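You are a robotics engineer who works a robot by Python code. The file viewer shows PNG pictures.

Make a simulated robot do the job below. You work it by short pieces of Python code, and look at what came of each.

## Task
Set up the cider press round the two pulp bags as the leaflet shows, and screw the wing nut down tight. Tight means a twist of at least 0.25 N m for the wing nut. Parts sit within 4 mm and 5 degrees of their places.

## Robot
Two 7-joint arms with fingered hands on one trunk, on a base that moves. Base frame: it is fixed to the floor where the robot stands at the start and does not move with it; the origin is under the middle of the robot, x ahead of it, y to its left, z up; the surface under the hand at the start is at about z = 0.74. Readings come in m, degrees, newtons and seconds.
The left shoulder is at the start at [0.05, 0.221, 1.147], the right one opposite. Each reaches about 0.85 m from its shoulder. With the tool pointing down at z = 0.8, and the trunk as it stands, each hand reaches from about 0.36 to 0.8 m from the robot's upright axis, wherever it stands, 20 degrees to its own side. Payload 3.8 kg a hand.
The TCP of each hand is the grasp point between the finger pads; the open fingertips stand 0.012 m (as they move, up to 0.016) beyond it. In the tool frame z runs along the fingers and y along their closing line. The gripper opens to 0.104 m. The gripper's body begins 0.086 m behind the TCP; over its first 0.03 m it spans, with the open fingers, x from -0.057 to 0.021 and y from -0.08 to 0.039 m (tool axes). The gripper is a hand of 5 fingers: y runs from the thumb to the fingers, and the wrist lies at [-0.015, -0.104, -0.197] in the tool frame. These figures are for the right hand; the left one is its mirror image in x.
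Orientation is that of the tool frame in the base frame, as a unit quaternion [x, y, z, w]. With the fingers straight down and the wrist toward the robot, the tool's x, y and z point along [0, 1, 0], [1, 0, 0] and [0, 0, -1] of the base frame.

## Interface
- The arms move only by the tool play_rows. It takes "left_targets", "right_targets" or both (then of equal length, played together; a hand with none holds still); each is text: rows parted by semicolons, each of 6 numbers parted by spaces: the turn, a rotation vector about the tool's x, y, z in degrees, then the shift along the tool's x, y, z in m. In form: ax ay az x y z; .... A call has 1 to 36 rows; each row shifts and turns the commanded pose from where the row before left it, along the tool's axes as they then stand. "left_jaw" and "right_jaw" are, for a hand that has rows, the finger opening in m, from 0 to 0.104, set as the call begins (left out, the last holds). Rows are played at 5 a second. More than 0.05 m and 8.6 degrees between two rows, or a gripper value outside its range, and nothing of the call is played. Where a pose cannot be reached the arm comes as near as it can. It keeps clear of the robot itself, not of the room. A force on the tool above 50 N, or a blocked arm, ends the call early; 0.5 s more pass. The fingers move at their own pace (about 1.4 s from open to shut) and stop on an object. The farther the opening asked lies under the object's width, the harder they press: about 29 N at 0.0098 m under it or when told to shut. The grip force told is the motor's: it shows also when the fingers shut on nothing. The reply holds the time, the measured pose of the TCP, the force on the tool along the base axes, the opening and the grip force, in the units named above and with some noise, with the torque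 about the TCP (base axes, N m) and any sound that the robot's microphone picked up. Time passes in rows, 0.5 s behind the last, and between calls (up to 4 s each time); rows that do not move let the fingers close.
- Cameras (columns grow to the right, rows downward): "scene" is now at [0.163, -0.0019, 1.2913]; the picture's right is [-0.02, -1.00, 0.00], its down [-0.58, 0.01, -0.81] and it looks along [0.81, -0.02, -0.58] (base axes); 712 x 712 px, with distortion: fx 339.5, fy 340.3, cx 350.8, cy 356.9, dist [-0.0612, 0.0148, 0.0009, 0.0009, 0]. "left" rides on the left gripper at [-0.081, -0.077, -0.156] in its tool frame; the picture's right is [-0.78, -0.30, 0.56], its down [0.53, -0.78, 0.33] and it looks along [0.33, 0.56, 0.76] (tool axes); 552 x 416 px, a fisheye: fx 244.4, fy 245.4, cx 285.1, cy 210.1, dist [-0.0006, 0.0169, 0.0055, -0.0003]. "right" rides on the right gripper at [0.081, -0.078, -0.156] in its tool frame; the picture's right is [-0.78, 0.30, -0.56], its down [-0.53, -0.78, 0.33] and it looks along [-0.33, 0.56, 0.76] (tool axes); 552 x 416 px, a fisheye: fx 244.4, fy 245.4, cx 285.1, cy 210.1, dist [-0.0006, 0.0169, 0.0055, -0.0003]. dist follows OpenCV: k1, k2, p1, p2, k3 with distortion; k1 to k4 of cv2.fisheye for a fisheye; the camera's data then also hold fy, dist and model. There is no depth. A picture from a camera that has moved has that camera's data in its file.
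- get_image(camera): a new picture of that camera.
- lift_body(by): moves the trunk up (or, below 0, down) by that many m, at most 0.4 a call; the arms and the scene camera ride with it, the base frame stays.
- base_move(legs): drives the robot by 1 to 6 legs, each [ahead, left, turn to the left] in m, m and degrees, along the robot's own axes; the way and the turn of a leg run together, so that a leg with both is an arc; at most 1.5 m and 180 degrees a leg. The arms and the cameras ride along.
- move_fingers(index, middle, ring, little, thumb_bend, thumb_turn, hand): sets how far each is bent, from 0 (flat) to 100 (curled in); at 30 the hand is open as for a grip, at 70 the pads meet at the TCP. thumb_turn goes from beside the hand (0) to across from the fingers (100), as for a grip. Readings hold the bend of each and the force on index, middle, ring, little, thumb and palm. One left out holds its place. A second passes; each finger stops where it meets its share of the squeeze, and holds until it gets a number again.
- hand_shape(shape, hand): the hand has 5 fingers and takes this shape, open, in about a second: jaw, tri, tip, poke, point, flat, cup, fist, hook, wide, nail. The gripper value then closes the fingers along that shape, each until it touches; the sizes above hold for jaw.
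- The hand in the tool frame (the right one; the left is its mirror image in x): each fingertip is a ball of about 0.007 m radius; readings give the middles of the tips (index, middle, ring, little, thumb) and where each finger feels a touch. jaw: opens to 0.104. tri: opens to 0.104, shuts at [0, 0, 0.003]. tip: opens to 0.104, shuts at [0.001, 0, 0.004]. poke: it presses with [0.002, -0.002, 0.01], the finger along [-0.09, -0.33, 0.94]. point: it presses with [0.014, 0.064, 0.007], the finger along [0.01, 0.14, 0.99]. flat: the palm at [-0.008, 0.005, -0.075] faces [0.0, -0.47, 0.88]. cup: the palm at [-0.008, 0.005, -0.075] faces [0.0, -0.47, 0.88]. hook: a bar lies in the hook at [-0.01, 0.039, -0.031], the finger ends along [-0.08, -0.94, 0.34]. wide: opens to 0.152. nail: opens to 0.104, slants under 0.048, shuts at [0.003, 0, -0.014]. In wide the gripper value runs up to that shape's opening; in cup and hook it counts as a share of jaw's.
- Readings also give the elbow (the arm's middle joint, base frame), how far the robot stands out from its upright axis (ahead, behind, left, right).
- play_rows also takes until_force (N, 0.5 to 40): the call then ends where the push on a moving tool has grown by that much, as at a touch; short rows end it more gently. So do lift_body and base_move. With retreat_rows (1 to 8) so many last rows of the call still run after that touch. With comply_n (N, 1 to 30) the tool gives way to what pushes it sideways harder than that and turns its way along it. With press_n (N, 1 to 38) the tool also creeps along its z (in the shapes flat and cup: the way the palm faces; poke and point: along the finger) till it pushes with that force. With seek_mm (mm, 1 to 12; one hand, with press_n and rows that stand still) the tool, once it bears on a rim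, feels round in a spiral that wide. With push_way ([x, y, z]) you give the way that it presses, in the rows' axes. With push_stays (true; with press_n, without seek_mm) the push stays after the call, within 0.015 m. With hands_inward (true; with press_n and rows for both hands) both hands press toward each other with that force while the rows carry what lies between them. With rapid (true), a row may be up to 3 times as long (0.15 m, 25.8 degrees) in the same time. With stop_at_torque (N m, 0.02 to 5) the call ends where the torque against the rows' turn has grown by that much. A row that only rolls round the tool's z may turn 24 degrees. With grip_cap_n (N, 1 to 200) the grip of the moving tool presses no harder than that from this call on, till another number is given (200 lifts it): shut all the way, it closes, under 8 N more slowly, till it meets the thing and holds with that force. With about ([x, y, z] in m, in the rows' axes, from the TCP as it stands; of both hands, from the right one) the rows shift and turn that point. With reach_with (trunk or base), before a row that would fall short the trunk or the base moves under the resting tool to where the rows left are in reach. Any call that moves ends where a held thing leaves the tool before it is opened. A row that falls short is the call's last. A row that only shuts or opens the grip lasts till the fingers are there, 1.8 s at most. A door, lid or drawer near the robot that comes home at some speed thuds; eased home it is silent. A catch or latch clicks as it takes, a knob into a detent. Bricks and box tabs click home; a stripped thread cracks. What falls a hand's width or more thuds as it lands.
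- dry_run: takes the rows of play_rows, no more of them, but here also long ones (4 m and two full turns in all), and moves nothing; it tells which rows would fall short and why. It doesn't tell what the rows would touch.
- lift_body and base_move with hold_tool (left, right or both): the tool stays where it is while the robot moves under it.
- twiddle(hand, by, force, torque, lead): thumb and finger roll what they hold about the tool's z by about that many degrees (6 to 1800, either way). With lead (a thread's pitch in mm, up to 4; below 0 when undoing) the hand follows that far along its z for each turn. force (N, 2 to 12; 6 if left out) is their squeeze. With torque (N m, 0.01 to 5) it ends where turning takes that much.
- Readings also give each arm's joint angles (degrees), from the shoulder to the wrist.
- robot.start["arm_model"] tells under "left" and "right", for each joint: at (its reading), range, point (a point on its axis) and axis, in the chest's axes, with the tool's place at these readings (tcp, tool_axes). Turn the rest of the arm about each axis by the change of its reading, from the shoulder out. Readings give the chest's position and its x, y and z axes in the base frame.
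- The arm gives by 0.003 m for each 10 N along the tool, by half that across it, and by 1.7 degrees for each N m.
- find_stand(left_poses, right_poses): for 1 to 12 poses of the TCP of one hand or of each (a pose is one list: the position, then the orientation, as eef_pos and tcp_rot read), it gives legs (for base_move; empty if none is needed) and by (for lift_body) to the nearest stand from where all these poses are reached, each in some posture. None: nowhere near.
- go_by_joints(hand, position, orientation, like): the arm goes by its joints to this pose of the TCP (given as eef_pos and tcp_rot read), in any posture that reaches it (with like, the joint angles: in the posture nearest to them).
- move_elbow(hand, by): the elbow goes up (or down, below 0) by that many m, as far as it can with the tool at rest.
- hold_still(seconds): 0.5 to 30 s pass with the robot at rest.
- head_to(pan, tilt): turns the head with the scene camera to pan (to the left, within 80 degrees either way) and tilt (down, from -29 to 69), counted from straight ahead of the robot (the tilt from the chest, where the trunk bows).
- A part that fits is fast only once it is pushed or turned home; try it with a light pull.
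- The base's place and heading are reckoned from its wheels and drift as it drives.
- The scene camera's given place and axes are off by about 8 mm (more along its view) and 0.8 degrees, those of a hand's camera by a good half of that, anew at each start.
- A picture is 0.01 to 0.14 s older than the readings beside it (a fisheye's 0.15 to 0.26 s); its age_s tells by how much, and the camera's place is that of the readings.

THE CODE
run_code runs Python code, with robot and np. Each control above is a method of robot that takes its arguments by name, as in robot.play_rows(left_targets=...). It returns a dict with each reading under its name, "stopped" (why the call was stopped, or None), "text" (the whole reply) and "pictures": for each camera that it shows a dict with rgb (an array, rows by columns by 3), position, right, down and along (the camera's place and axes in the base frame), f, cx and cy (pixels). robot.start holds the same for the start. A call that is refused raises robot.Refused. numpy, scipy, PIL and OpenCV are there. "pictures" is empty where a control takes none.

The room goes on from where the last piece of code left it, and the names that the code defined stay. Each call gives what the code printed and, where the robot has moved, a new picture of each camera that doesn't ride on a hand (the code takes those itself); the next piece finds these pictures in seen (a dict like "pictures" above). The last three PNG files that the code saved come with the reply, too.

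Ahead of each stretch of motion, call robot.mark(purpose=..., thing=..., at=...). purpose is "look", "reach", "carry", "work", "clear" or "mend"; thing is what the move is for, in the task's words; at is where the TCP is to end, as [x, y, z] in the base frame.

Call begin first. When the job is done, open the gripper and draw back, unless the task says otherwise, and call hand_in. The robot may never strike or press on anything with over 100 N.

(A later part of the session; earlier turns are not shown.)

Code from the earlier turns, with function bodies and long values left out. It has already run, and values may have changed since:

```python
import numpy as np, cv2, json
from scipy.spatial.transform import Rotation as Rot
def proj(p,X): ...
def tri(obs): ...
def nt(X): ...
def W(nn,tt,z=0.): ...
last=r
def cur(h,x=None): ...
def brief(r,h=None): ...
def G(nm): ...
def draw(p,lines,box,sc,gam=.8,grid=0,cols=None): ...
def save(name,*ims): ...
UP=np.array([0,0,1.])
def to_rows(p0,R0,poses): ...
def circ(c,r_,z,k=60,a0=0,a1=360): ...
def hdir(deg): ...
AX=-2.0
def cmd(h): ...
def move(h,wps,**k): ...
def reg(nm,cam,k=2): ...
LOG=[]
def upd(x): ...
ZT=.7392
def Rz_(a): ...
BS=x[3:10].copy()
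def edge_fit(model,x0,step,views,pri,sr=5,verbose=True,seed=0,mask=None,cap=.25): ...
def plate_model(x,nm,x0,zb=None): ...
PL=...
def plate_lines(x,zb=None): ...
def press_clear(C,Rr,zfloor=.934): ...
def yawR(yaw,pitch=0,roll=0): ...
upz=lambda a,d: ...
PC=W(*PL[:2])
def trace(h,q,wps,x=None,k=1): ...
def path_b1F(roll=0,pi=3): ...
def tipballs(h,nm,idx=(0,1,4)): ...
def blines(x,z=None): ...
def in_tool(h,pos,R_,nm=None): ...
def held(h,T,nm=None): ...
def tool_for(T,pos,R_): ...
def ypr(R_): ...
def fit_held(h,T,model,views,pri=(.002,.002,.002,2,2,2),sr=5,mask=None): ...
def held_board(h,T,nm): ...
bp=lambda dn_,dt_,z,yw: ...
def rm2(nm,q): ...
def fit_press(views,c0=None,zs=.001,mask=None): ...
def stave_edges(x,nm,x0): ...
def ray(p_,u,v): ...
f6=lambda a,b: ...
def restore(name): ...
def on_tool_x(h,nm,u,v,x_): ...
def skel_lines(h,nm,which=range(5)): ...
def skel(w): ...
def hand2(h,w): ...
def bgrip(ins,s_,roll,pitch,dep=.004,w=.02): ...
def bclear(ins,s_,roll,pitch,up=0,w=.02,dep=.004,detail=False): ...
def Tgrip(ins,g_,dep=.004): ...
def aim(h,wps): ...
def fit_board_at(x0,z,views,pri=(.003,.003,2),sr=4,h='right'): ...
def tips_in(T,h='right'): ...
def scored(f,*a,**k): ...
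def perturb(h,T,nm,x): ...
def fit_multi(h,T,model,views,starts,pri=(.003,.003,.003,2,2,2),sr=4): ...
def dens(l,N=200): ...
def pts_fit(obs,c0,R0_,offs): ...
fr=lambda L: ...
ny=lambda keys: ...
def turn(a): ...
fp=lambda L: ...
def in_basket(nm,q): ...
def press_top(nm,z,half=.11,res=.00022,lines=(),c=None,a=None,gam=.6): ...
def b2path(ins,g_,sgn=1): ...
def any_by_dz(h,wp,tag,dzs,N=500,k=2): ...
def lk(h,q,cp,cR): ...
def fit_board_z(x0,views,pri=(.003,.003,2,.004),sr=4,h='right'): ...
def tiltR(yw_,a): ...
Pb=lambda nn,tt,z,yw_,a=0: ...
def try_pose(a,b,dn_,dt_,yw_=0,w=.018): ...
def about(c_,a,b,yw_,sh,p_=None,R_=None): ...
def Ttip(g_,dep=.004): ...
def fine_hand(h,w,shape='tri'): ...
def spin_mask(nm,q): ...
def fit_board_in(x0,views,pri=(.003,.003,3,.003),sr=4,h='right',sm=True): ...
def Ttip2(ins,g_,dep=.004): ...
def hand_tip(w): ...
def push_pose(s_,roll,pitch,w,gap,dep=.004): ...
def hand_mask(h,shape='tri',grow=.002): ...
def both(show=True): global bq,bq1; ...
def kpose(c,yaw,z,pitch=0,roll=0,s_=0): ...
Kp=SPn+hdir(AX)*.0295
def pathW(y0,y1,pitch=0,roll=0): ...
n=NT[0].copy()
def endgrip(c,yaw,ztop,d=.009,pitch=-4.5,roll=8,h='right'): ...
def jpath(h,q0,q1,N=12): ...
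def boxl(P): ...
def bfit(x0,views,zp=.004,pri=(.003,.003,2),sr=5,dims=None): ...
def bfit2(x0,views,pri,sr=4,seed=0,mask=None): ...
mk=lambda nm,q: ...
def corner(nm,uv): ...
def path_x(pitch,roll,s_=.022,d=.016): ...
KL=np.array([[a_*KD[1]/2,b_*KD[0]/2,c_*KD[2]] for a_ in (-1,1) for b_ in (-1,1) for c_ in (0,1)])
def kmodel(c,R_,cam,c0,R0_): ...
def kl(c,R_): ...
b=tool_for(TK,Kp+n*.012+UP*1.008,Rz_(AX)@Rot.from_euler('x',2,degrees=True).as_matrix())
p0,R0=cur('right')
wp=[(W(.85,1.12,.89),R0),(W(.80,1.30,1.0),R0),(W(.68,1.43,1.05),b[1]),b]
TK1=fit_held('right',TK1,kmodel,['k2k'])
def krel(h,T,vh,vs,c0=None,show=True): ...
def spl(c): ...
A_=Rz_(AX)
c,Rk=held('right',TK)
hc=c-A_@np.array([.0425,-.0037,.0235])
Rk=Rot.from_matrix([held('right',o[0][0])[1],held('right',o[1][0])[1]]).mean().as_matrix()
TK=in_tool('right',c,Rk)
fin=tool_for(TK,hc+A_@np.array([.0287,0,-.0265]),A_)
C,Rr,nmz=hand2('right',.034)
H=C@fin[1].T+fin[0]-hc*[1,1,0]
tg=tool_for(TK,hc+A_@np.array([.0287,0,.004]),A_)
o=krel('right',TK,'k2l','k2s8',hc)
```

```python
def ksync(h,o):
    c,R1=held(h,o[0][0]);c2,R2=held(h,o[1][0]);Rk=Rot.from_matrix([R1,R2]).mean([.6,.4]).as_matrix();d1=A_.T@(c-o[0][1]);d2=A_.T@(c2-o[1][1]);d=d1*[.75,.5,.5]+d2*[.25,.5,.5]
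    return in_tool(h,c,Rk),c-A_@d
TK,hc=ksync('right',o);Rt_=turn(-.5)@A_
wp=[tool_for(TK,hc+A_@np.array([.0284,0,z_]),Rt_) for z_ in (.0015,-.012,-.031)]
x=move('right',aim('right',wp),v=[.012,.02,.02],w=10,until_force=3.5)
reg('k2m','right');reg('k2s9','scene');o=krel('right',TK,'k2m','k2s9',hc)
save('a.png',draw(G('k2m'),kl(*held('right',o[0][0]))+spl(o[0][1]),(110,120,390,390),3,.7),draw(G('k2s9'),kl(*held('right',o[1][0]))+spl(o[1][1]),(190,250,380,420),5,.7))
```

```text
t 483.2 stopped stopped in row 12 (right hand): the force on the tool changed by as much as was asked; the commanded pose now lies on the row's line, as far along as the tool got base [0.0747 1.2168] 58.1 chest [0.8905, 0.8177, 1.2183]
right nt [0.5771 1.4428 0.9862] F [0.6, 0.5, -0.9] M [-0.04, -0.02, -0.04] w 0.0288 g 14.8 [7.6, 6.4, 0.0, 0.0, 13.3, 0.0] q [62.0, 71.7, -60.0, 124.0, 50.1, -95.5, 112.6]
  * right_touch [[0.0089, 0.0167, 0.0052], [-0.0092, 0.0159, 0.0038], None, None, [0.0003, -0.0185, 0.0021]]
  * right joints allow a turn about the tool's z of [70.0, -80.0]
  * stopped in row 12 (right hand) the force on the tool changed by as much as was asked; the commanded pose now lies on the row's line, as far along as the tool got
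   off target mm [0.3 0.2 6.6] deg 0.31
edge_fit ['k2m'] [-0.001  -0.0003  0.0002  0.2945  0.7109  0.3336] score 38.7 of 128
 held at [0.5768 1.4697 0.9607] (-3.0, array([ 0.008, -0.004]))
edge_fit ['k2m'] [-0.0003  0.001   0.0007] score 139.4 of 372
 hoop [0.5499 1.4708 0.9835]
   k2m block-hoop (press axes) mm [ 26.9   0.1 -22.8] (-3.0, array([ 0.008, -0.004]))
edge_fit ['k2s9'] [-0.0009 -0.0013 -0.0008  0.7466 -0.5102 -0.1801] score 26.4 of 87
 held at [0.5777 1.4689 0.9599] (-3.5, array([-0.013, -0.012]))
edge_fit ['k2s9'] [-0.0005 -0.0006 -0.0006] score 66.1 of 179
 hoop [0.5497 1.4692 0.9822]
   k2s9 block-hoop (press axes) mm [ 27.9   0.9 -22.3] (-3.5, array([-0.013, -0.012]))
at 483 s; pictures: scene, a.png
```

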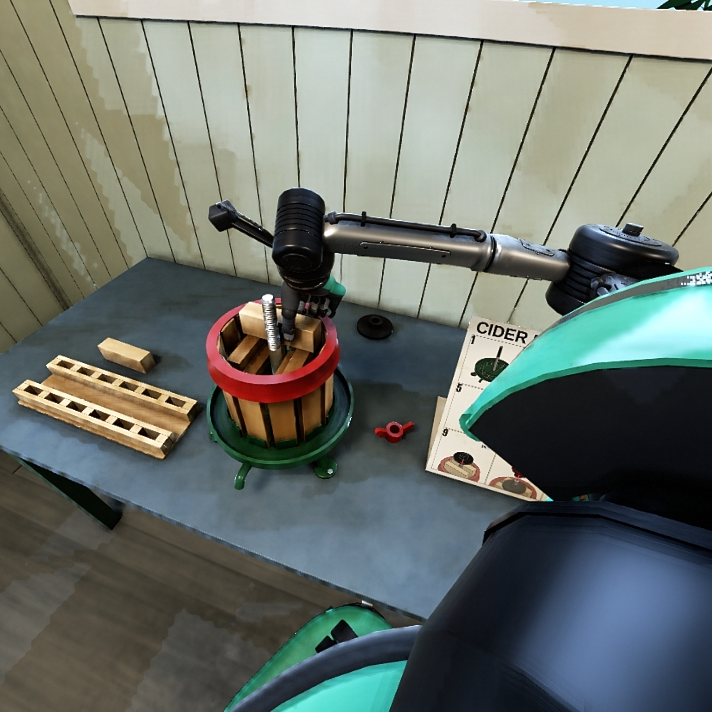

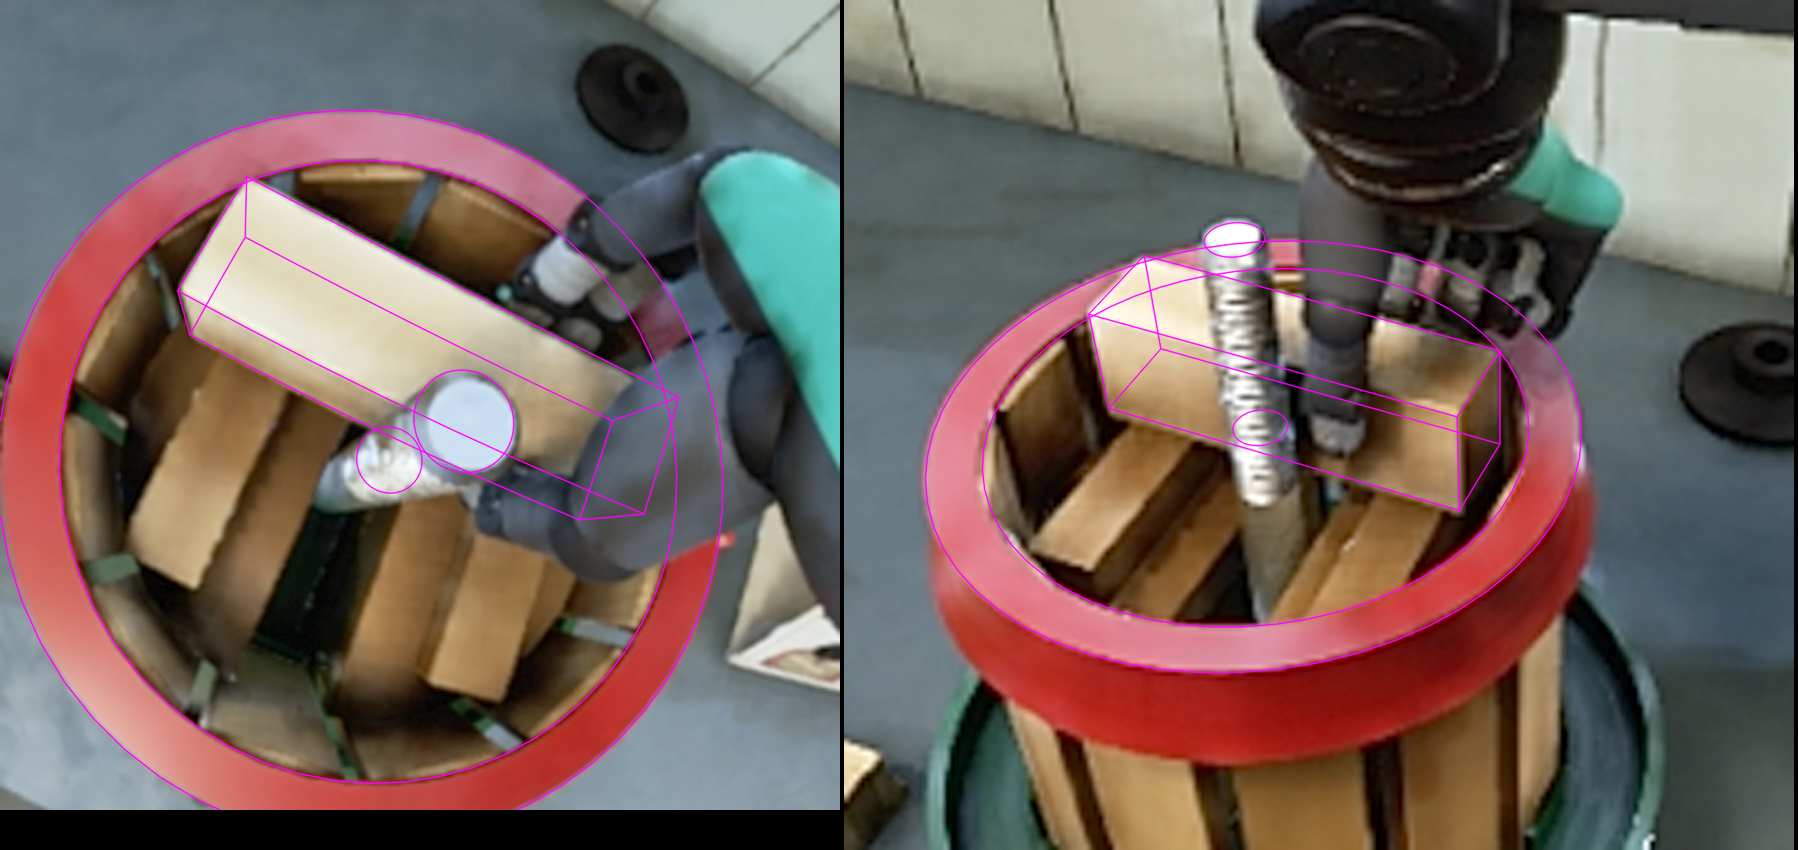

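```python
p0,R0=cmd('right');x=move('right',[(p0+hdir(AX)*.0012-UP*.0055,R0)],v=.008,until_force=4.5)
print(x['right_fingertips'])
reg('k2n','right');reg('k2s10','scene');TK,hc=ksync('right',o);o=krel('right',TK,'k2n','k2s10',hc)
save('a.png',draw(G('k2n'),kl(*held('right',o[0][0]))+spl(o[0][1]),(110,120,390,390),3,.7),draw(G('k2s10'),[],(190,250,380,420),5,.7))
```

```text
t 484.7 stopped stopped in row 5 (right hand): the force on the tool changed by as much as was asked; the commanded pose now lies on the row's line, as far along as the tool got base [0.0747 1.2168] 58.1 chest [0.8903, 0.8178, 1.2183]
right nt [0.5764 1.4412 0.9877] F [-0.3, 0.5, -0.6] M [-0.01, 0.02, 0.04] w 0.0277 g 14.6 [7.1, 6.4, 0.1, 0.1, 13.8, 0.1] q [61.8, 72.1, -59.9, 124.2, 50.2, -95.2, 112.5]
  * right_touch [[0.0088, 0.0161, 0.0049], [-0.0096, 0.016, 0.0046], None, None, [0.0004, -0.0197, 0.0021]]
  * right joints allow a turn about the tool's z of [70.0, -80.0]
  * stopped in row 5 (right hand) the force on the tool changed by as much as was asked; the commanded pose now lies on the row's line, as far along as the tool got
   off target mm [-1.8 -1.   8. ] deg 0.17
[[0.0093, 0.0202, 0.0043], [-0.0087, 0.0206, 0.0039], [-0.0248, -0.0044, -0.0649], [-0.0369, -0.005, -0.0709], [-0.0003, -0.0241, 0.003]]
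edge_fit ['k2n'] [-0.0005  0.0003  0.0004  0.3394  0.4694 -0.1271] score 37.9 of 123
 held at [0.5753 1.4685 0.9627] (-3.2, array([ 0.011, -0.012]))
edge_fit ['k2n'] [-0.0011  0.0001  0.0018] score 138.2 of 367
 hoop [0.5485 1.4705 0.985 ]
   k2n block-hoop (press axes) mm [ 26.8  -0.8 -22.4] (-3.2, array([ 0.011, -0.012]))
edge_fit ['k2s10'] [-0.0005 -0.0015 -0.0009  0.6581 -0.5373 -0.4576] score 26.7 of 87
 held at [0.5759 1.4669 0.9616] (-3.5, array([-0.007, -0.017]))
edge_fit ['k2s10'] [-0.0003 -0.0014  0.0002] score 68.3 of 181
 hoop [0.5494 1.469  0.9834]
   k2s10 block-hoop (press axes) mm [ 26.6  -0.9 -21.9] (-3.5, array([-0.007, -0.017]))
at 485 s; pictures: scene, a.png
```

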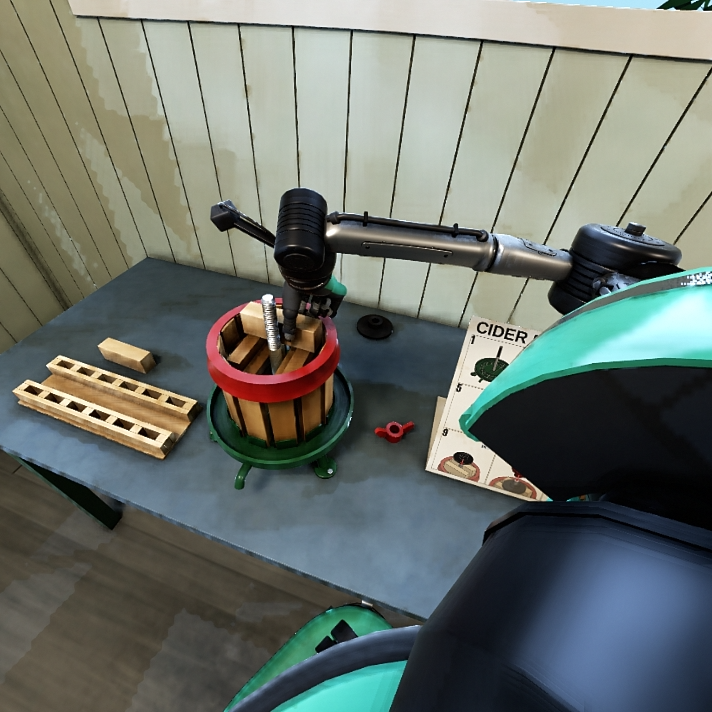

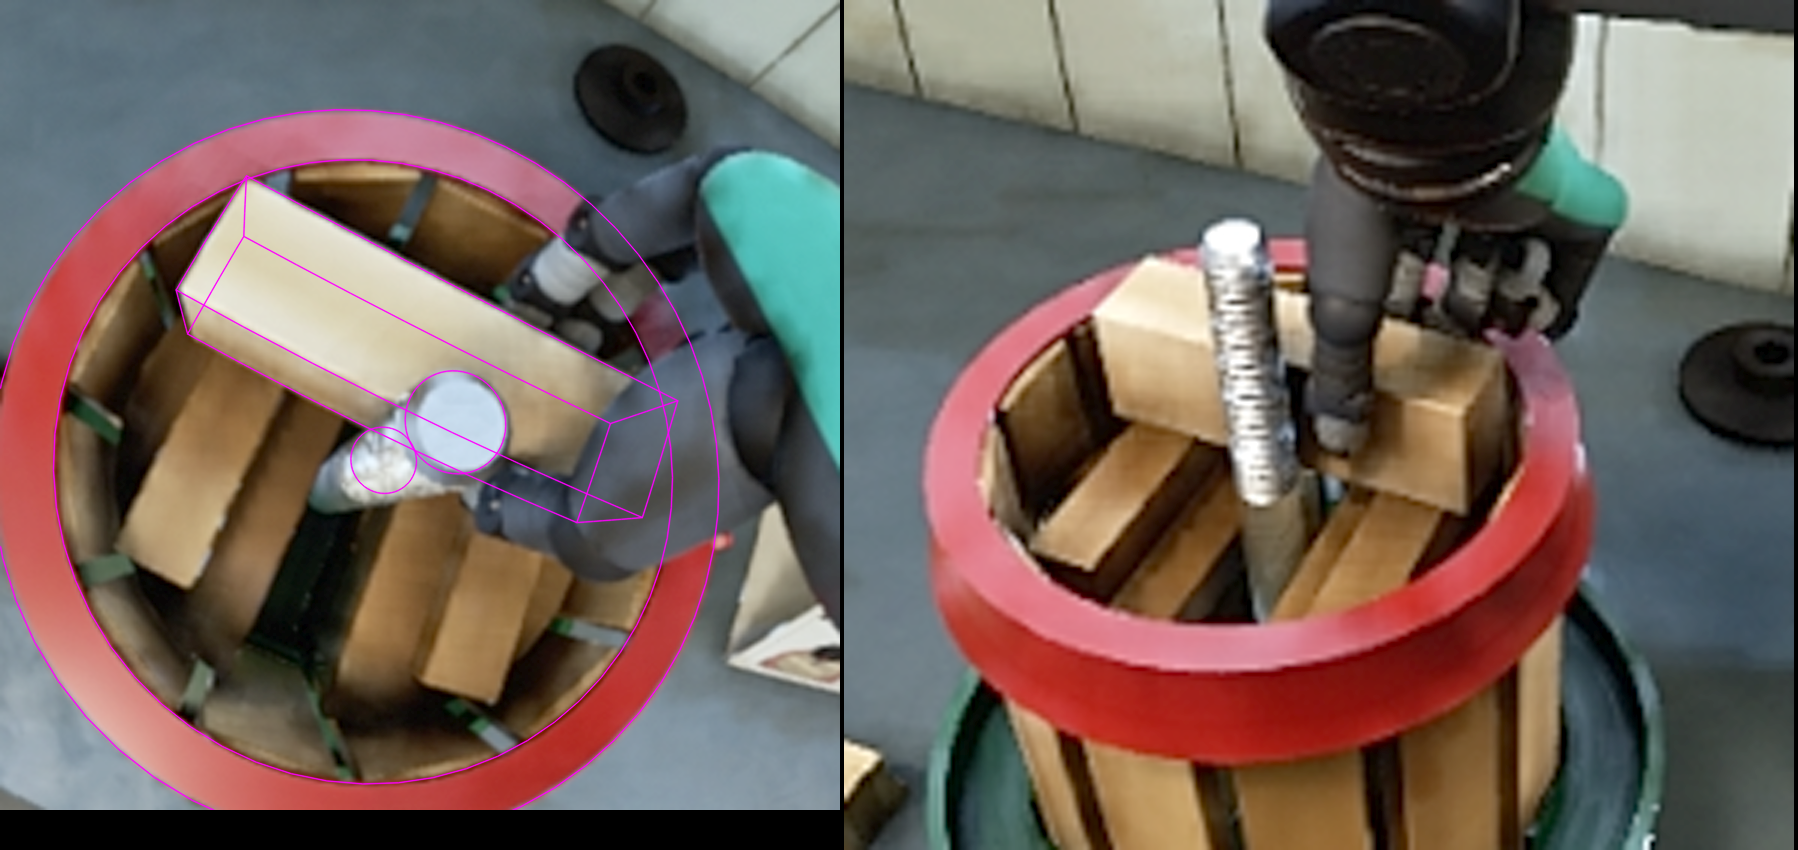

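```python
def ph(x_,y_): return (110+x_/3-.5,120+y_/3-.5)
def ps(x_,y_): return (190+(x_-844)/5-.5,250+y_/5-.5)
gh=dict(G('k2n'));gs=dict(G('k2s10'));gh['position']=np.array(gh['position'])-(o[0][1]-o[1][1])
for nm_,a_,b_ in (('cleat L1',(120,548),(1032,551)),('cleat L2',(192,590),(1090,570)),('blk bot',(189,335),(1112,411)),('blk top',(177,291),(1095,316)),('blk top2',(247,178),(1150,257)),('spindle',(456,422),(1232,237))):
    X,e=tri([(gh,*ph(*a_)),(gs,*ps(*b_))]);print(nm_,(A_.T@(X-o[1][1])*1e3).round(1),np.round(e,4))
save('a.png',draw(G('k2n'),[],(135,160,265,325),6,.7,10),draw(G('k2s10'),[],(215,290,335,385),9,.7,10))
print(BS)
```

```text
cleat L1 [-52.1  55.  -26.5] [0.0002 0.0002]
cleat L2 [-53.7  32.5 -25.1] [0.0008 0.0008]
blk bot [ 10.5  63.  -22. ] [0. 0.]
blk top [11.3 62.7 17.2] [0.0003 0.0003]
blk top2 [44.8 61.9 18.1] [0.0004 0.0004]
spindle [-0.3  0.3 71.2] [0.0002 0.0002]
[0.0773 0.0124 0.0186 0.0444 0.0518 0.0116 0.0397]
at 485 s; pictures: a.png
```

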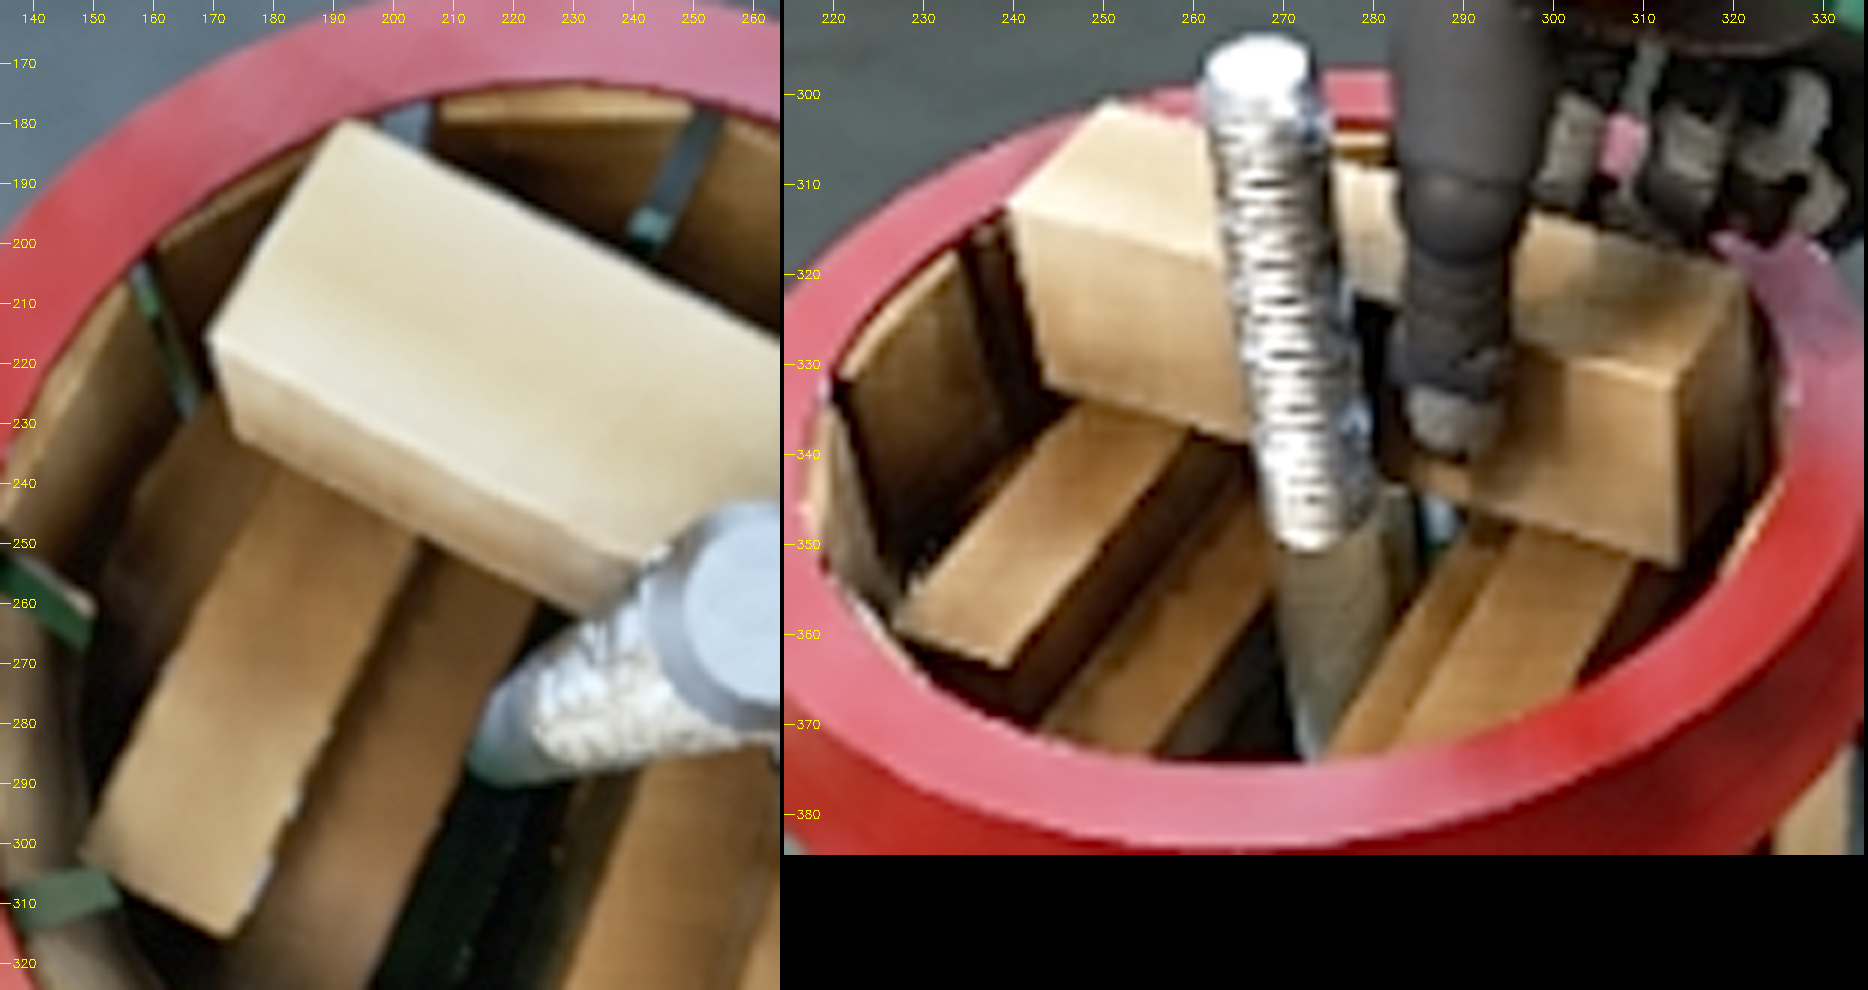

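```python
TK,hc=ksync('right',o);p_,R_=cur('right');C,Rr,nmz=hand2('right',.03);H=C@R_.T+p_-hc+UP*.983
for cl in press_clear(H,Rr)[:2]:
    print([(nmz[i],round(float(cl[i]),4),(A_.T@H[i]).round(3).tolist()) for i in np.argsort(cl)[:3]])
c,Rk=held('right',TK);P=(KL@Rk.T+c-hc)@A_;print((P*1e3).round(1),np.hypot(P[:,0],P[:,1]).round(4))
print([(r['time_s'],r['right_contact_force'],r.get('right_mean force')) for r in LOG[-7:]])
save('a.png',draw(G('k2n'),[],(250,170,370,290),8,.5,10))
```

```text
[('mid1', 0.0055, [0.066, -0.04, 0.994]), ('mid1', 0.0062, [0.061, -0.039, 0.99]), ('mid0', 0.0064, [0.058, -0.038, 0.987])]
[('th0', 0.0118, [0.006, -0.027, 0.986]), ('th0', 0.0121, [0.004, -0.028, 0.99]), ('th0', 0.0124, [0.002, -0.029, 0.994])]
[[  9.  -64.6 -22.9]
 [  9.1 -65.1  17.1]
 [ 10.6  63.4 -21.1]
 [ 10.8  62.8  18.8]
 [ 43.  -65.  -23.1]
 [ 43.1 -65.6  16.9]
 [ 44.6  63.  -21.3]
 [ 44.7  62.4  18.7]] [0.0652 0.0658 0.0643 0.0637 0.0779 0.0785 0.0771 0.0768]
[(470.7, [1.1, 0.0, -0.2], None), (472.8, [0.2, 0.2, 1.7], [0.0, -0.06, 0.11]), (474.2, [0.4, 0.3, -1.4], None), (478.5, [0.2, -0.8, -2.1], None), (480.4, [0.7, -1.0, -2.2], None), (483.2, [0.6, 0.5, -0.9], None), (484.7, [-0.3, 0.5, -0.6], None)]
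at 485 s; pictures: a.png
```

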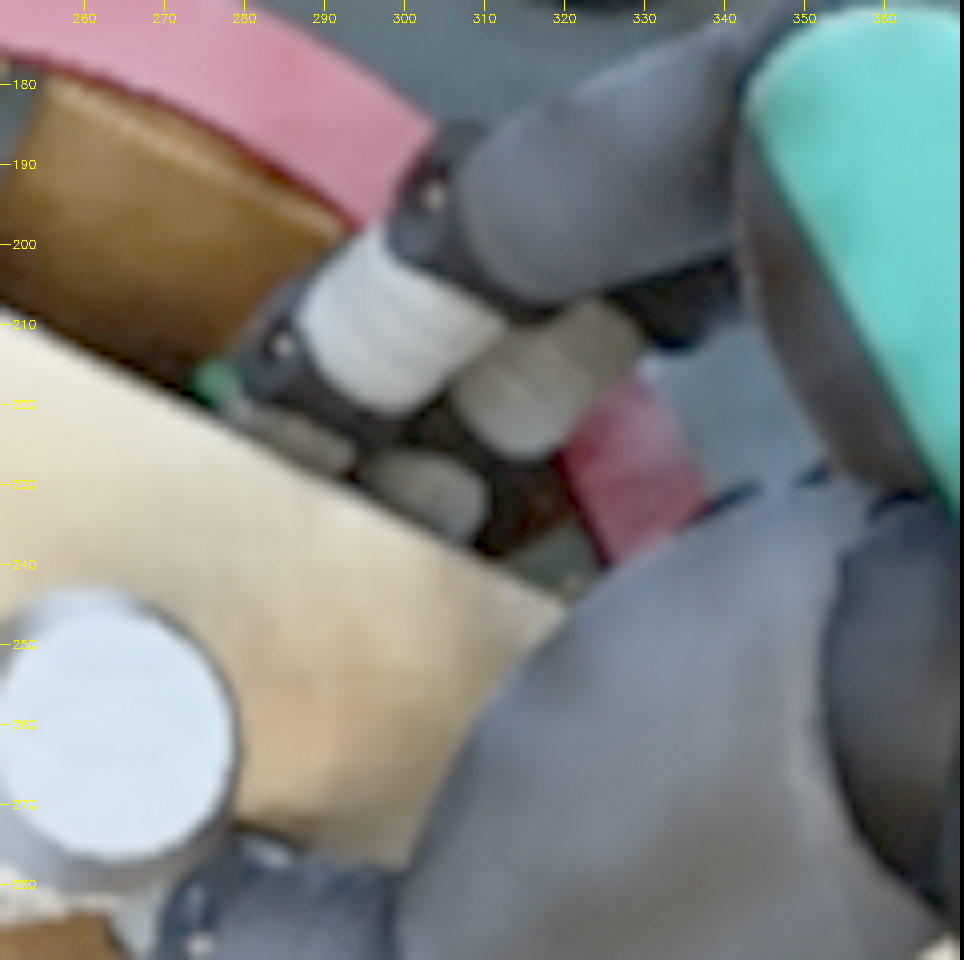

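```python
tg=tool_for(TK,hc+A_@np.array([.0292,0,-.0265]),A_)
x=move('right',aim('right',[(tg[0]+UP*.0035,tg[1]),tg]),v=.008,w=4,until_force=8,still=1)
reg('k2o','right');reg('k2s11','scene');o=krel('right',TK,'k2o','k2s11',hc)
save('a.png',draw(G('k2o'),kl(*held('right',o[0][0]))+spl(o[0][1]),(110,120,390,390),3,.7),draw(G('k2s11'),[],(215,290,335,385),8,.7,10))
```

```text
t 486.4 stopped None base [0.0747 1.2168] 58.1 chest [0.8907, 0.8191, 1.2192]
right nt [0.5803 1.443  0.985 ] F [-0.1, 0.0, 7.8] M [0.03, -0.03, 0.02] w 0.0278 g 15.0 [8.1, 6.7, 0.1, 0.0, 14.0, 0.0] q [61.8, 71.5, -59.9, 123.2, 49.9, -95.1, 110.7]
  * right_touch [[0.0087, 0.0152, 0.0052], [-0.0084, 0.0145, 0.0043], None, None, [0.0008, -0.0191, 0.0021]]
  * right joints allow a turn about the tool's z of [70.0, -80.0]
   off target mm [ 0.5 -0.3  4.4] deg 0.17
edge_fit ['k2o'] [ 0.0007 -0.0001  0.0003  0.7431 -0.3448 -0.9042] score 37.0 of 122
 held at [0.5801 1.4702 0.9603] (-3.3, array([-0.007, -0.015]))
edge_fit ['k2o'] [ 0.0014 -0.0001 -0.0017] score 136.8 of 364
 hoop [0.55   1.4705 0.9831]
   k2o block-hoop (press axes) mm [ 30.    1.1 -22.8] (-3.3, array([-0.007, -0.015]))
edge_fit ['k2s11'] [ 0.     -0.0013 -0.0005  0.9217  0.2382 -0.4947] score 27.6 of 88
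 held at [0.579  1.4691 0.9596] (-2.9, array([ 0.003, -0.019]))
edge_fit ['k2s11'] [-0.0005 -0.0017 -0.0004] score 65.6 of 176
 hoop [0.5481 1.4689 0.9844]
   k2s11 block-hoop (press axes) mm [ 30.8   1.7 -24.8] (-2.9, array([ 0.003, -0.019]))
at 486 s; pictures: scene, a.png
```

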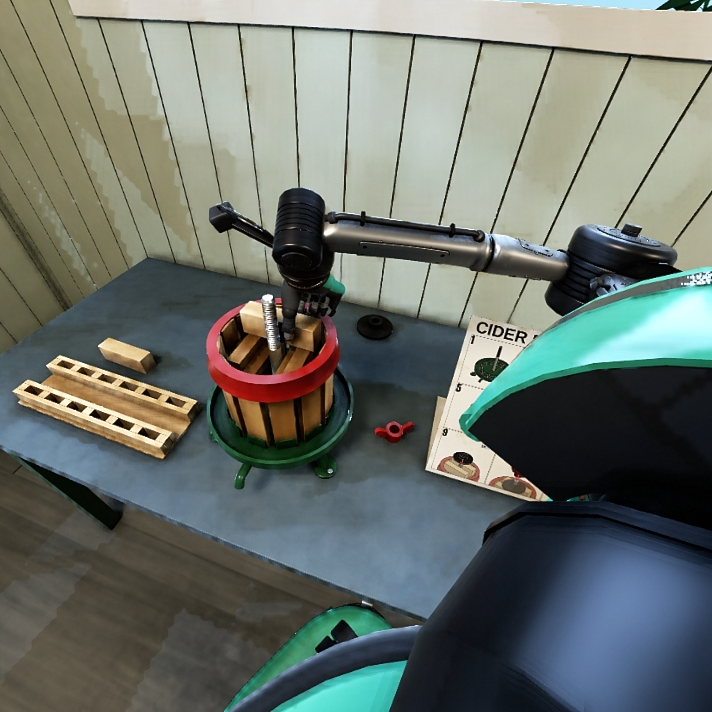

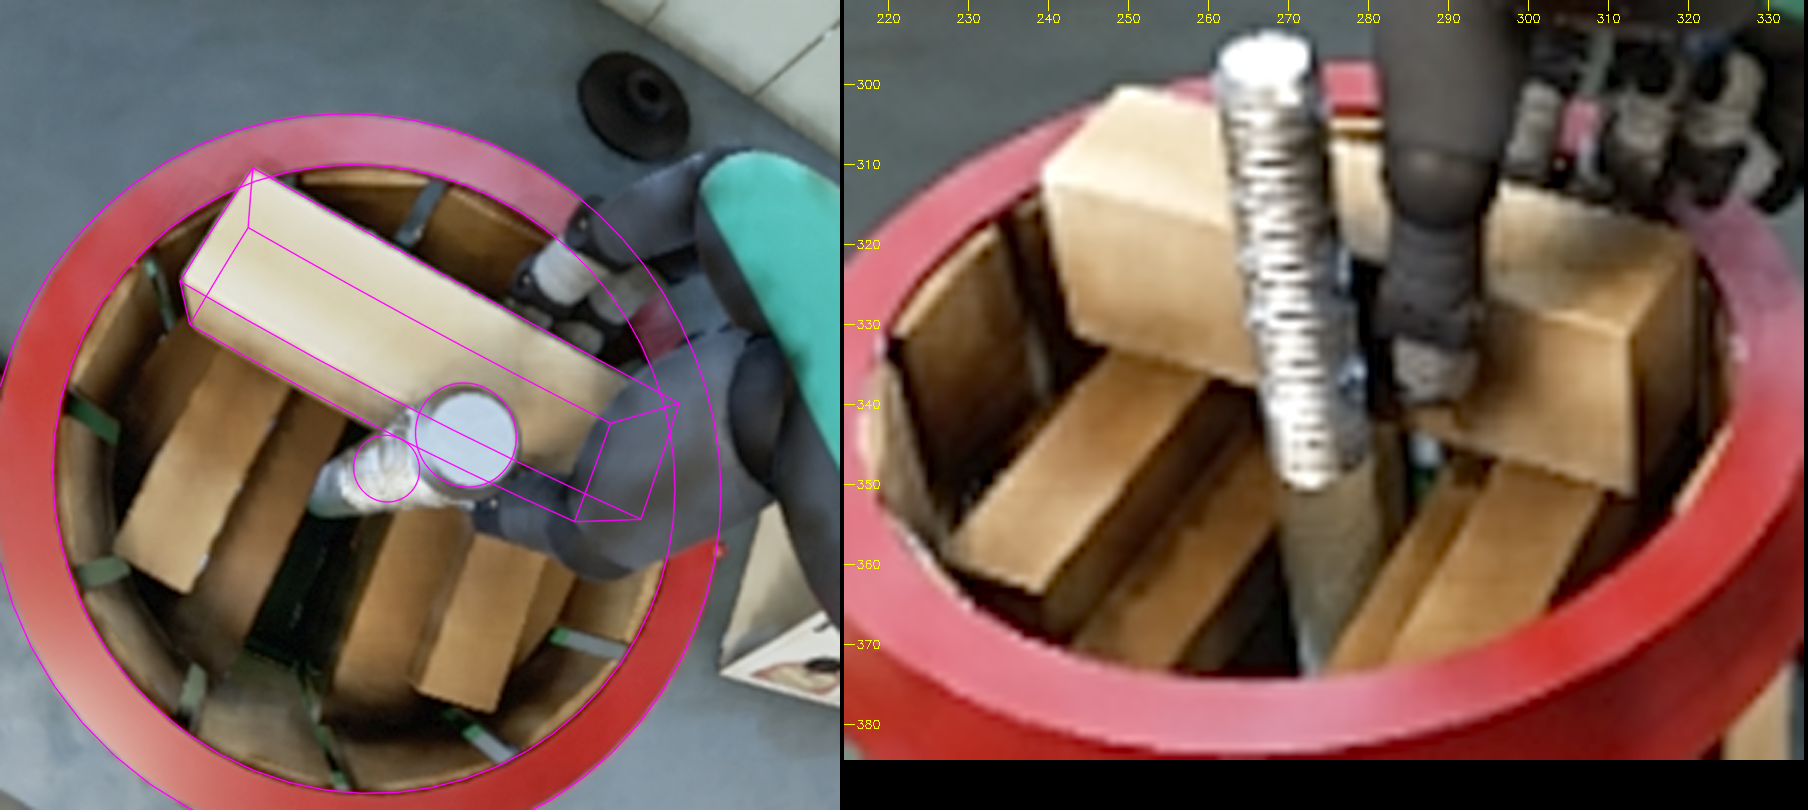

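```python
robot.mark(purpose='clear',thing='block',at=list(cur('right')[0]+UP*.06+n*.02))
p0,R0=cmd('right');p1=p0+UP*.004-hdir(AX)*.0005
rows=to_rows(p0,R0,[(p0+UP*.002,R0),(p1,R0),(p1,R0),(p1,R0)])
x=upd(robot.play_rows(right_targets=';'.join(rows),right_jaw=.041));brief(x,'right');print(x['right_fingertips'])
reg('k2p','right');reg('k2s12','scene')
save('a.png',draw(G('k2p'),[],(110,120,390,390),3,.7),draw(G('k2s12'),[],(215,290,335,385),8,.7,10))
```

```text
t 487.7 stopped None base [0.0747 1.2168] 58.1 chest [0.8911, 0.8193, 1.2191]
right nt [0.5784 1.4428 0.9854] F [-0.4, 1.2, -0.3] M [0.04, 0.0, -0.04] w 0.0409 g 0.1 [0.0, 1.8, 0.0, 0.1, 0.0, 0.0] q [61.9, 71.4, -59.9, 123.2, 50.2, -95.5, 110.6]
  * left_mean force [0.28, -0.21, 0.04]
  * right_mean force [-0.56, 0.74, 0.55]
  * right_touch [None, [-0.0129, 0.049, -0.0045], None, None, None]
  * right joints allow a turn about the tool's z of [70.0, -260.0]
[[0.0089, 0.0286, 0.0038], [-0.0084, 0.0285, 0.0027], [-0.025, -0.007, -0.059], [-0.0375, -0.0077, -0.0662], [0.0004, -0.0289, 0.0033]]
at 488 s; pictures: scene, a.png
```

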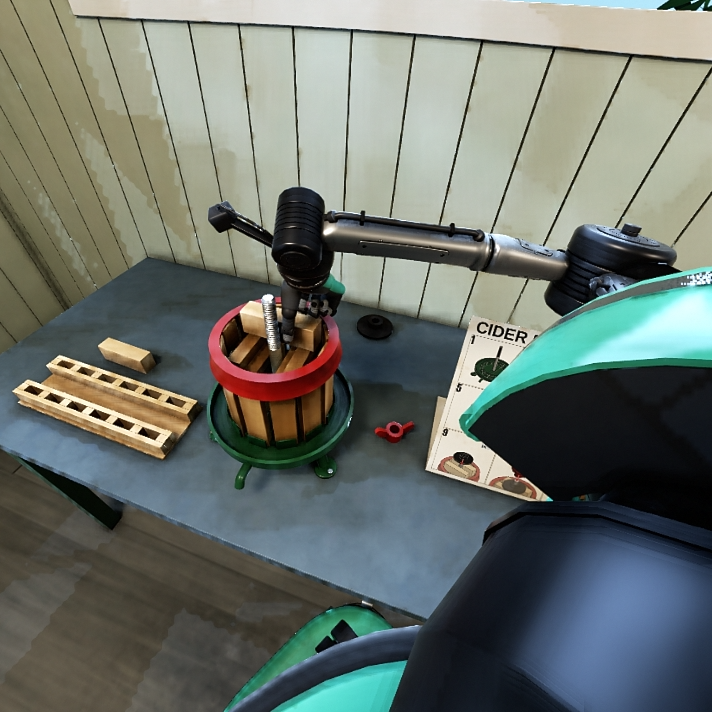

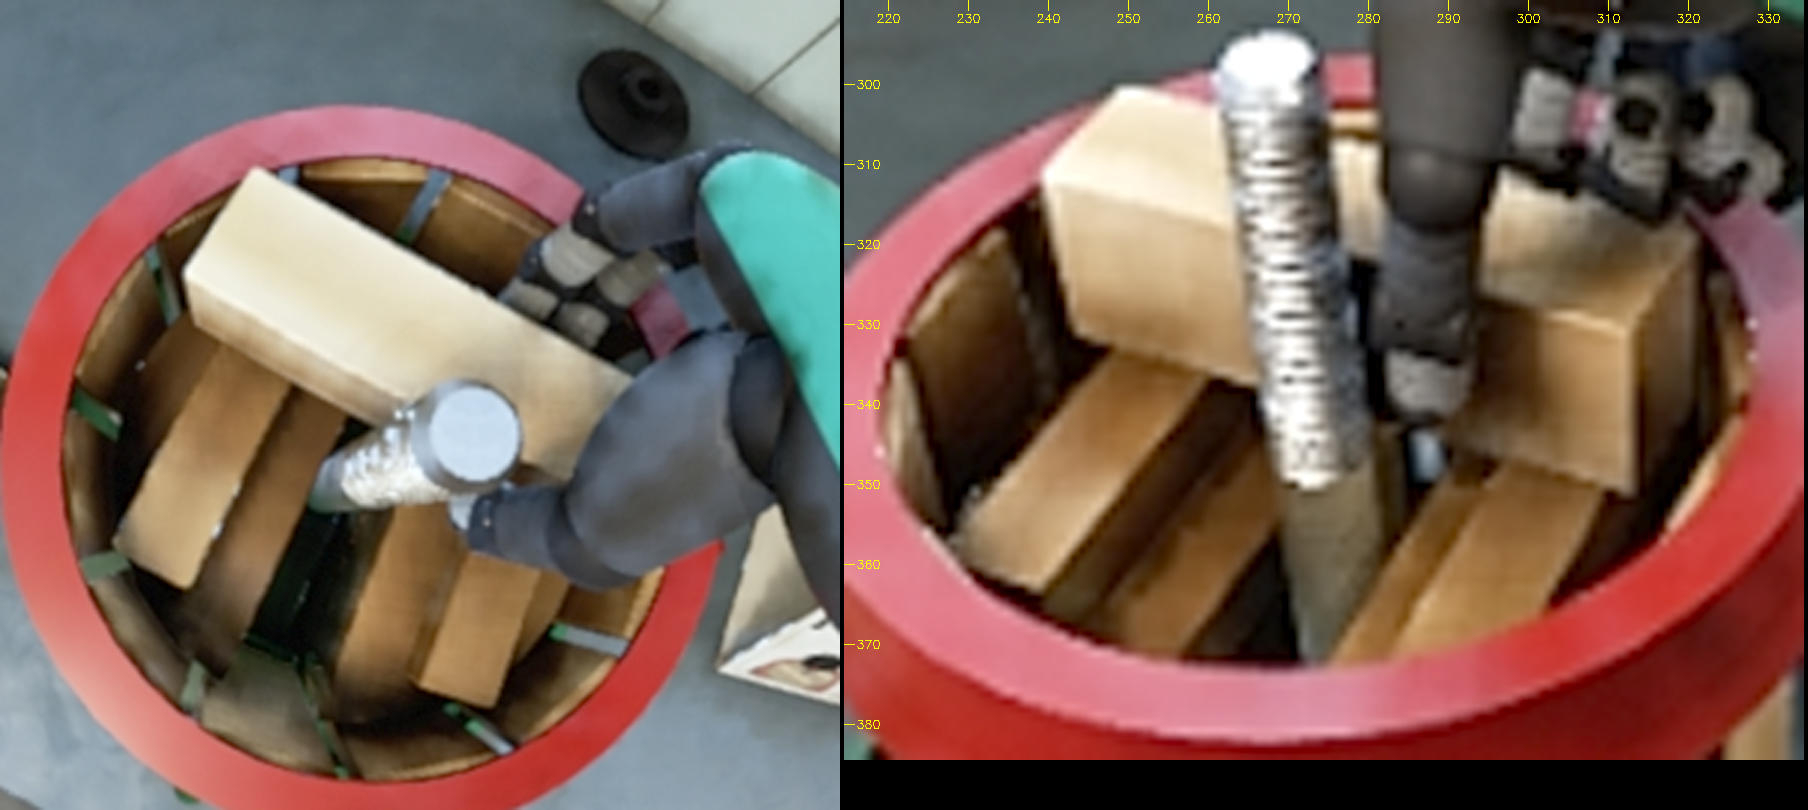

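```python
print(PL,nt(PC))
x0=np.array([.914,1.352]+list(PL[2:7]) if len(PL)>=7 else [.914,1.352]+list(PL))
for v_ in (['k2k'],['k2l'],['k2s7'],['k2k','k2l','k2s7','k2s0']):
    xp=edge_fit(plate_model,x0,[.001]*7,v_,[.008,.008,.001,.001,.001,.001,.001],5)
def crop(nm,X,r,sc,lines=(),gam=.5):
    u=proj(G(nm),np.array([X]))[0].astype(int);return draw(G(nm),lines,(max(0,u[0]-r),max(0,u[1]-r),u[0]+r,u[1]+r),sc,gam)
X=W(xp[0],xp[1],ZT+.01)
save('a.png',crop('k2k',X,30,8),crop('k2k',X,30,8,plate_lines(xp)),crop('k2s7',X,30,8),crop('k2s7',X,30,8,plate_lines(xp)))
PC=W(xp[0],xp[1]);print(xp)
```

```text
[0.9138 1.3523 0.0498 0.0076 0.0199 0.0267 0.0101] [0.9138 1.3523 0.    ]
edge_fit ['k2k'] [0.9131 1.3615 0.0498 0.0074 0.0206 0.027  0.0099] score 21.8 of 102
edge_fit ['k2l'] [0.9154 1.3606 0.0498 0.0077 0.02   0.0267 0.01  ] score 26.0 of 102
edge_fit ['k2s7'] [0.916  1.3596 0.0497 0.0077 0.0203 0.0267 0.0095] score 24.8 of 102
edge_fit ['k2k', 'k2l', 'k2s7', 'k2s0'] [0.9137 1.361  0.0494 0.0081 0.0204 0.0271 0.0094] score 98.0 of 408
[0.9137 1.361  0.0494 0.0081 0.0204 0.0271 0.0094]
at 488 s; pictures: a.png
```

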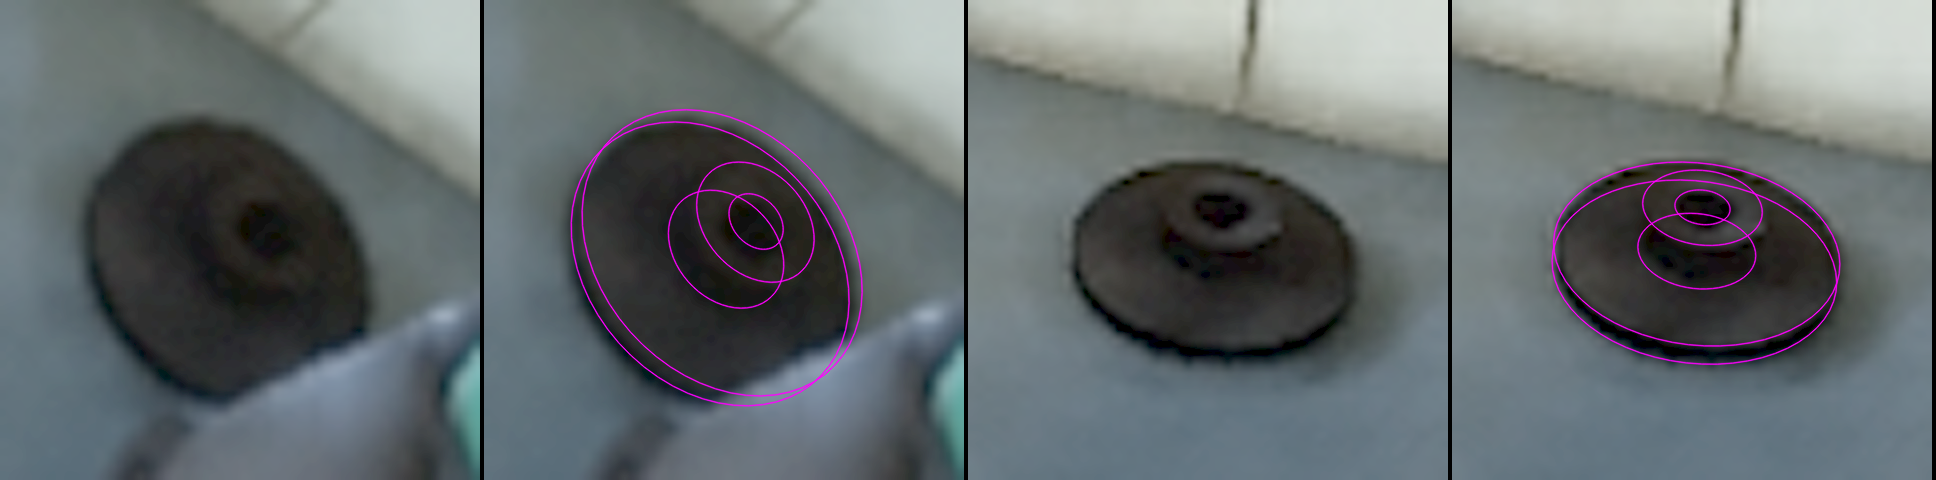

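```python
p0,R0=cur('right')
for yaw in (0,15,30):
    a=(PC+UP*(ZT+.0205),yawR(yaw));print(yaw)
    q=trace('right',last['right_joint angles'],[(p0,R0),(p0+UP*.035,R0),(W(.66,1.42,1.06),R0),(W(.82,1.37,.98),a[1]),upz(a,.07),a])
```

```text
0
[0.578 1.443 1.02 ] [  65.   71.  -57.  124.   54. -100.  109.] {'err': 0.0, 'leaf': 0.147, 'press': 0.146, 'table': 0.329, 'mg': 15.448, 'dq': 4.052}
[0.66 1.42 1.06] [ 68.  77. -54. 114.  59. -95.  94.] {'err': 0.0, 'leaf': 0.158, 'press': 0.154, 'table': 0.341, 'mg': 18.314, 'dq': 7.329}
[0.82 1.37 0.98] [ 64.  75. -60.  86.  47. -77.  72.] {'err': 0.0, 'leaf': 0.148, 'press': 0.146, 'table': 0.329, 'mg': 24.672, 'dq': 8.31}
[0.914 1.361 0.83 ] [ 61.  53. -63.  40.  46. -50.  57.] {'err': 0.0, 'leaf': 0.071, 'press': 0.106, 'table': 0.181, 'mg': 37.782, 'dq': 17.551}
[0.914 1.361 0.76 ] [ 60.  40. -63.  17.  48. -38.  51.] {'err': 0.008, 'leaf': 0.069, 'press': 0.092, 'table': 0.112, 'mg': 14.684, 'dq': 12.309}
15
[0.578 1.443 1.02 ] [  65.   71.  -57.  124.   54. -100.  109.] {'err': 0.0, 'leaf': 0.147, 'press': 0.146, 'table': 0.329, 'mg': 15.448, 'dq': 4.052}
[0.66 1.42 1.06] [ 68.  77. -54. 114.  59. -95.  94.] {'err': 0.0, 'leaf': 0.158, 'press': 0.154, 'table': 0.341, 'mg': 18.314, 'dq': 7.329}
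[0.82 1.37 0.98] [ 62.  79. -59.  88.  54. -67.  57.] {'err': 0.0, 'leaf': 0.151, 'press': 0.154, 'table': 0.332, 'mg': 27.581, 'dq': 9.616}
[0.914 1.361 0.83 ] [ 59.  56. -62.  42.  57. -42.  38.] {'err': 0.0, 'leaf': 0.06, 'press': 0.123, 'table': 0.186, 'mg': 39.611, 'dq': 17.151}
[0.914 1.361 0.76 ] [ 60.  39. -60.  11.  65. -30.  19.] {'err': 0.003, 'leaf': 0.052, 'press': 0.105, 'table': 0.123, 'mg': 8.942, 'dq': 20.775}
30
[0.578 1.443 1.02 ] [  65.   71.  -57.  124.   54. -100.  109.] {'err': 0.0, 'leaf': 0.147, 'press': 0.146, 'table': 0.329, 'mg': 15.448, 'dq': 4.052}
[0.66 1.42 1.06] [ 68.  77. -54. 114.  59. -95.  94.] {'err': 0.0, 'leaf': 0.158, 'press': 0.154, 'table': 0.341, 'mg': 18.314, 'dq': 7.329}
[0.82 1.37 0.98] [ 61.  82. -59.  87.  63. -57.  39.] {'err': 0.0, 'leaf': 0.151, 'press': 0.161, 'table': 0.336, 'mg': 30.542, 'dq': 15.805}
[0.914 1.361 0.83 ] [ 58.  57. -61.  38.  74. -37.   9.] {'err': 0.0, 'leaf': 0.054, 'press': 0.146, 'table': 0.196, 'mg': 35.518, 'dq': 18.849}
[0.914 1.361 0.76 ] [ 62.  37. -53.   3.  87. -30. -21.] {'err': 0.012, 'leaf': 0.046, 'press': 0.109, 'table': 0.121, 'mg': 1.0, 'dq': 22.287}
at 488 s; pictures: none, as the robot has not moved
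```

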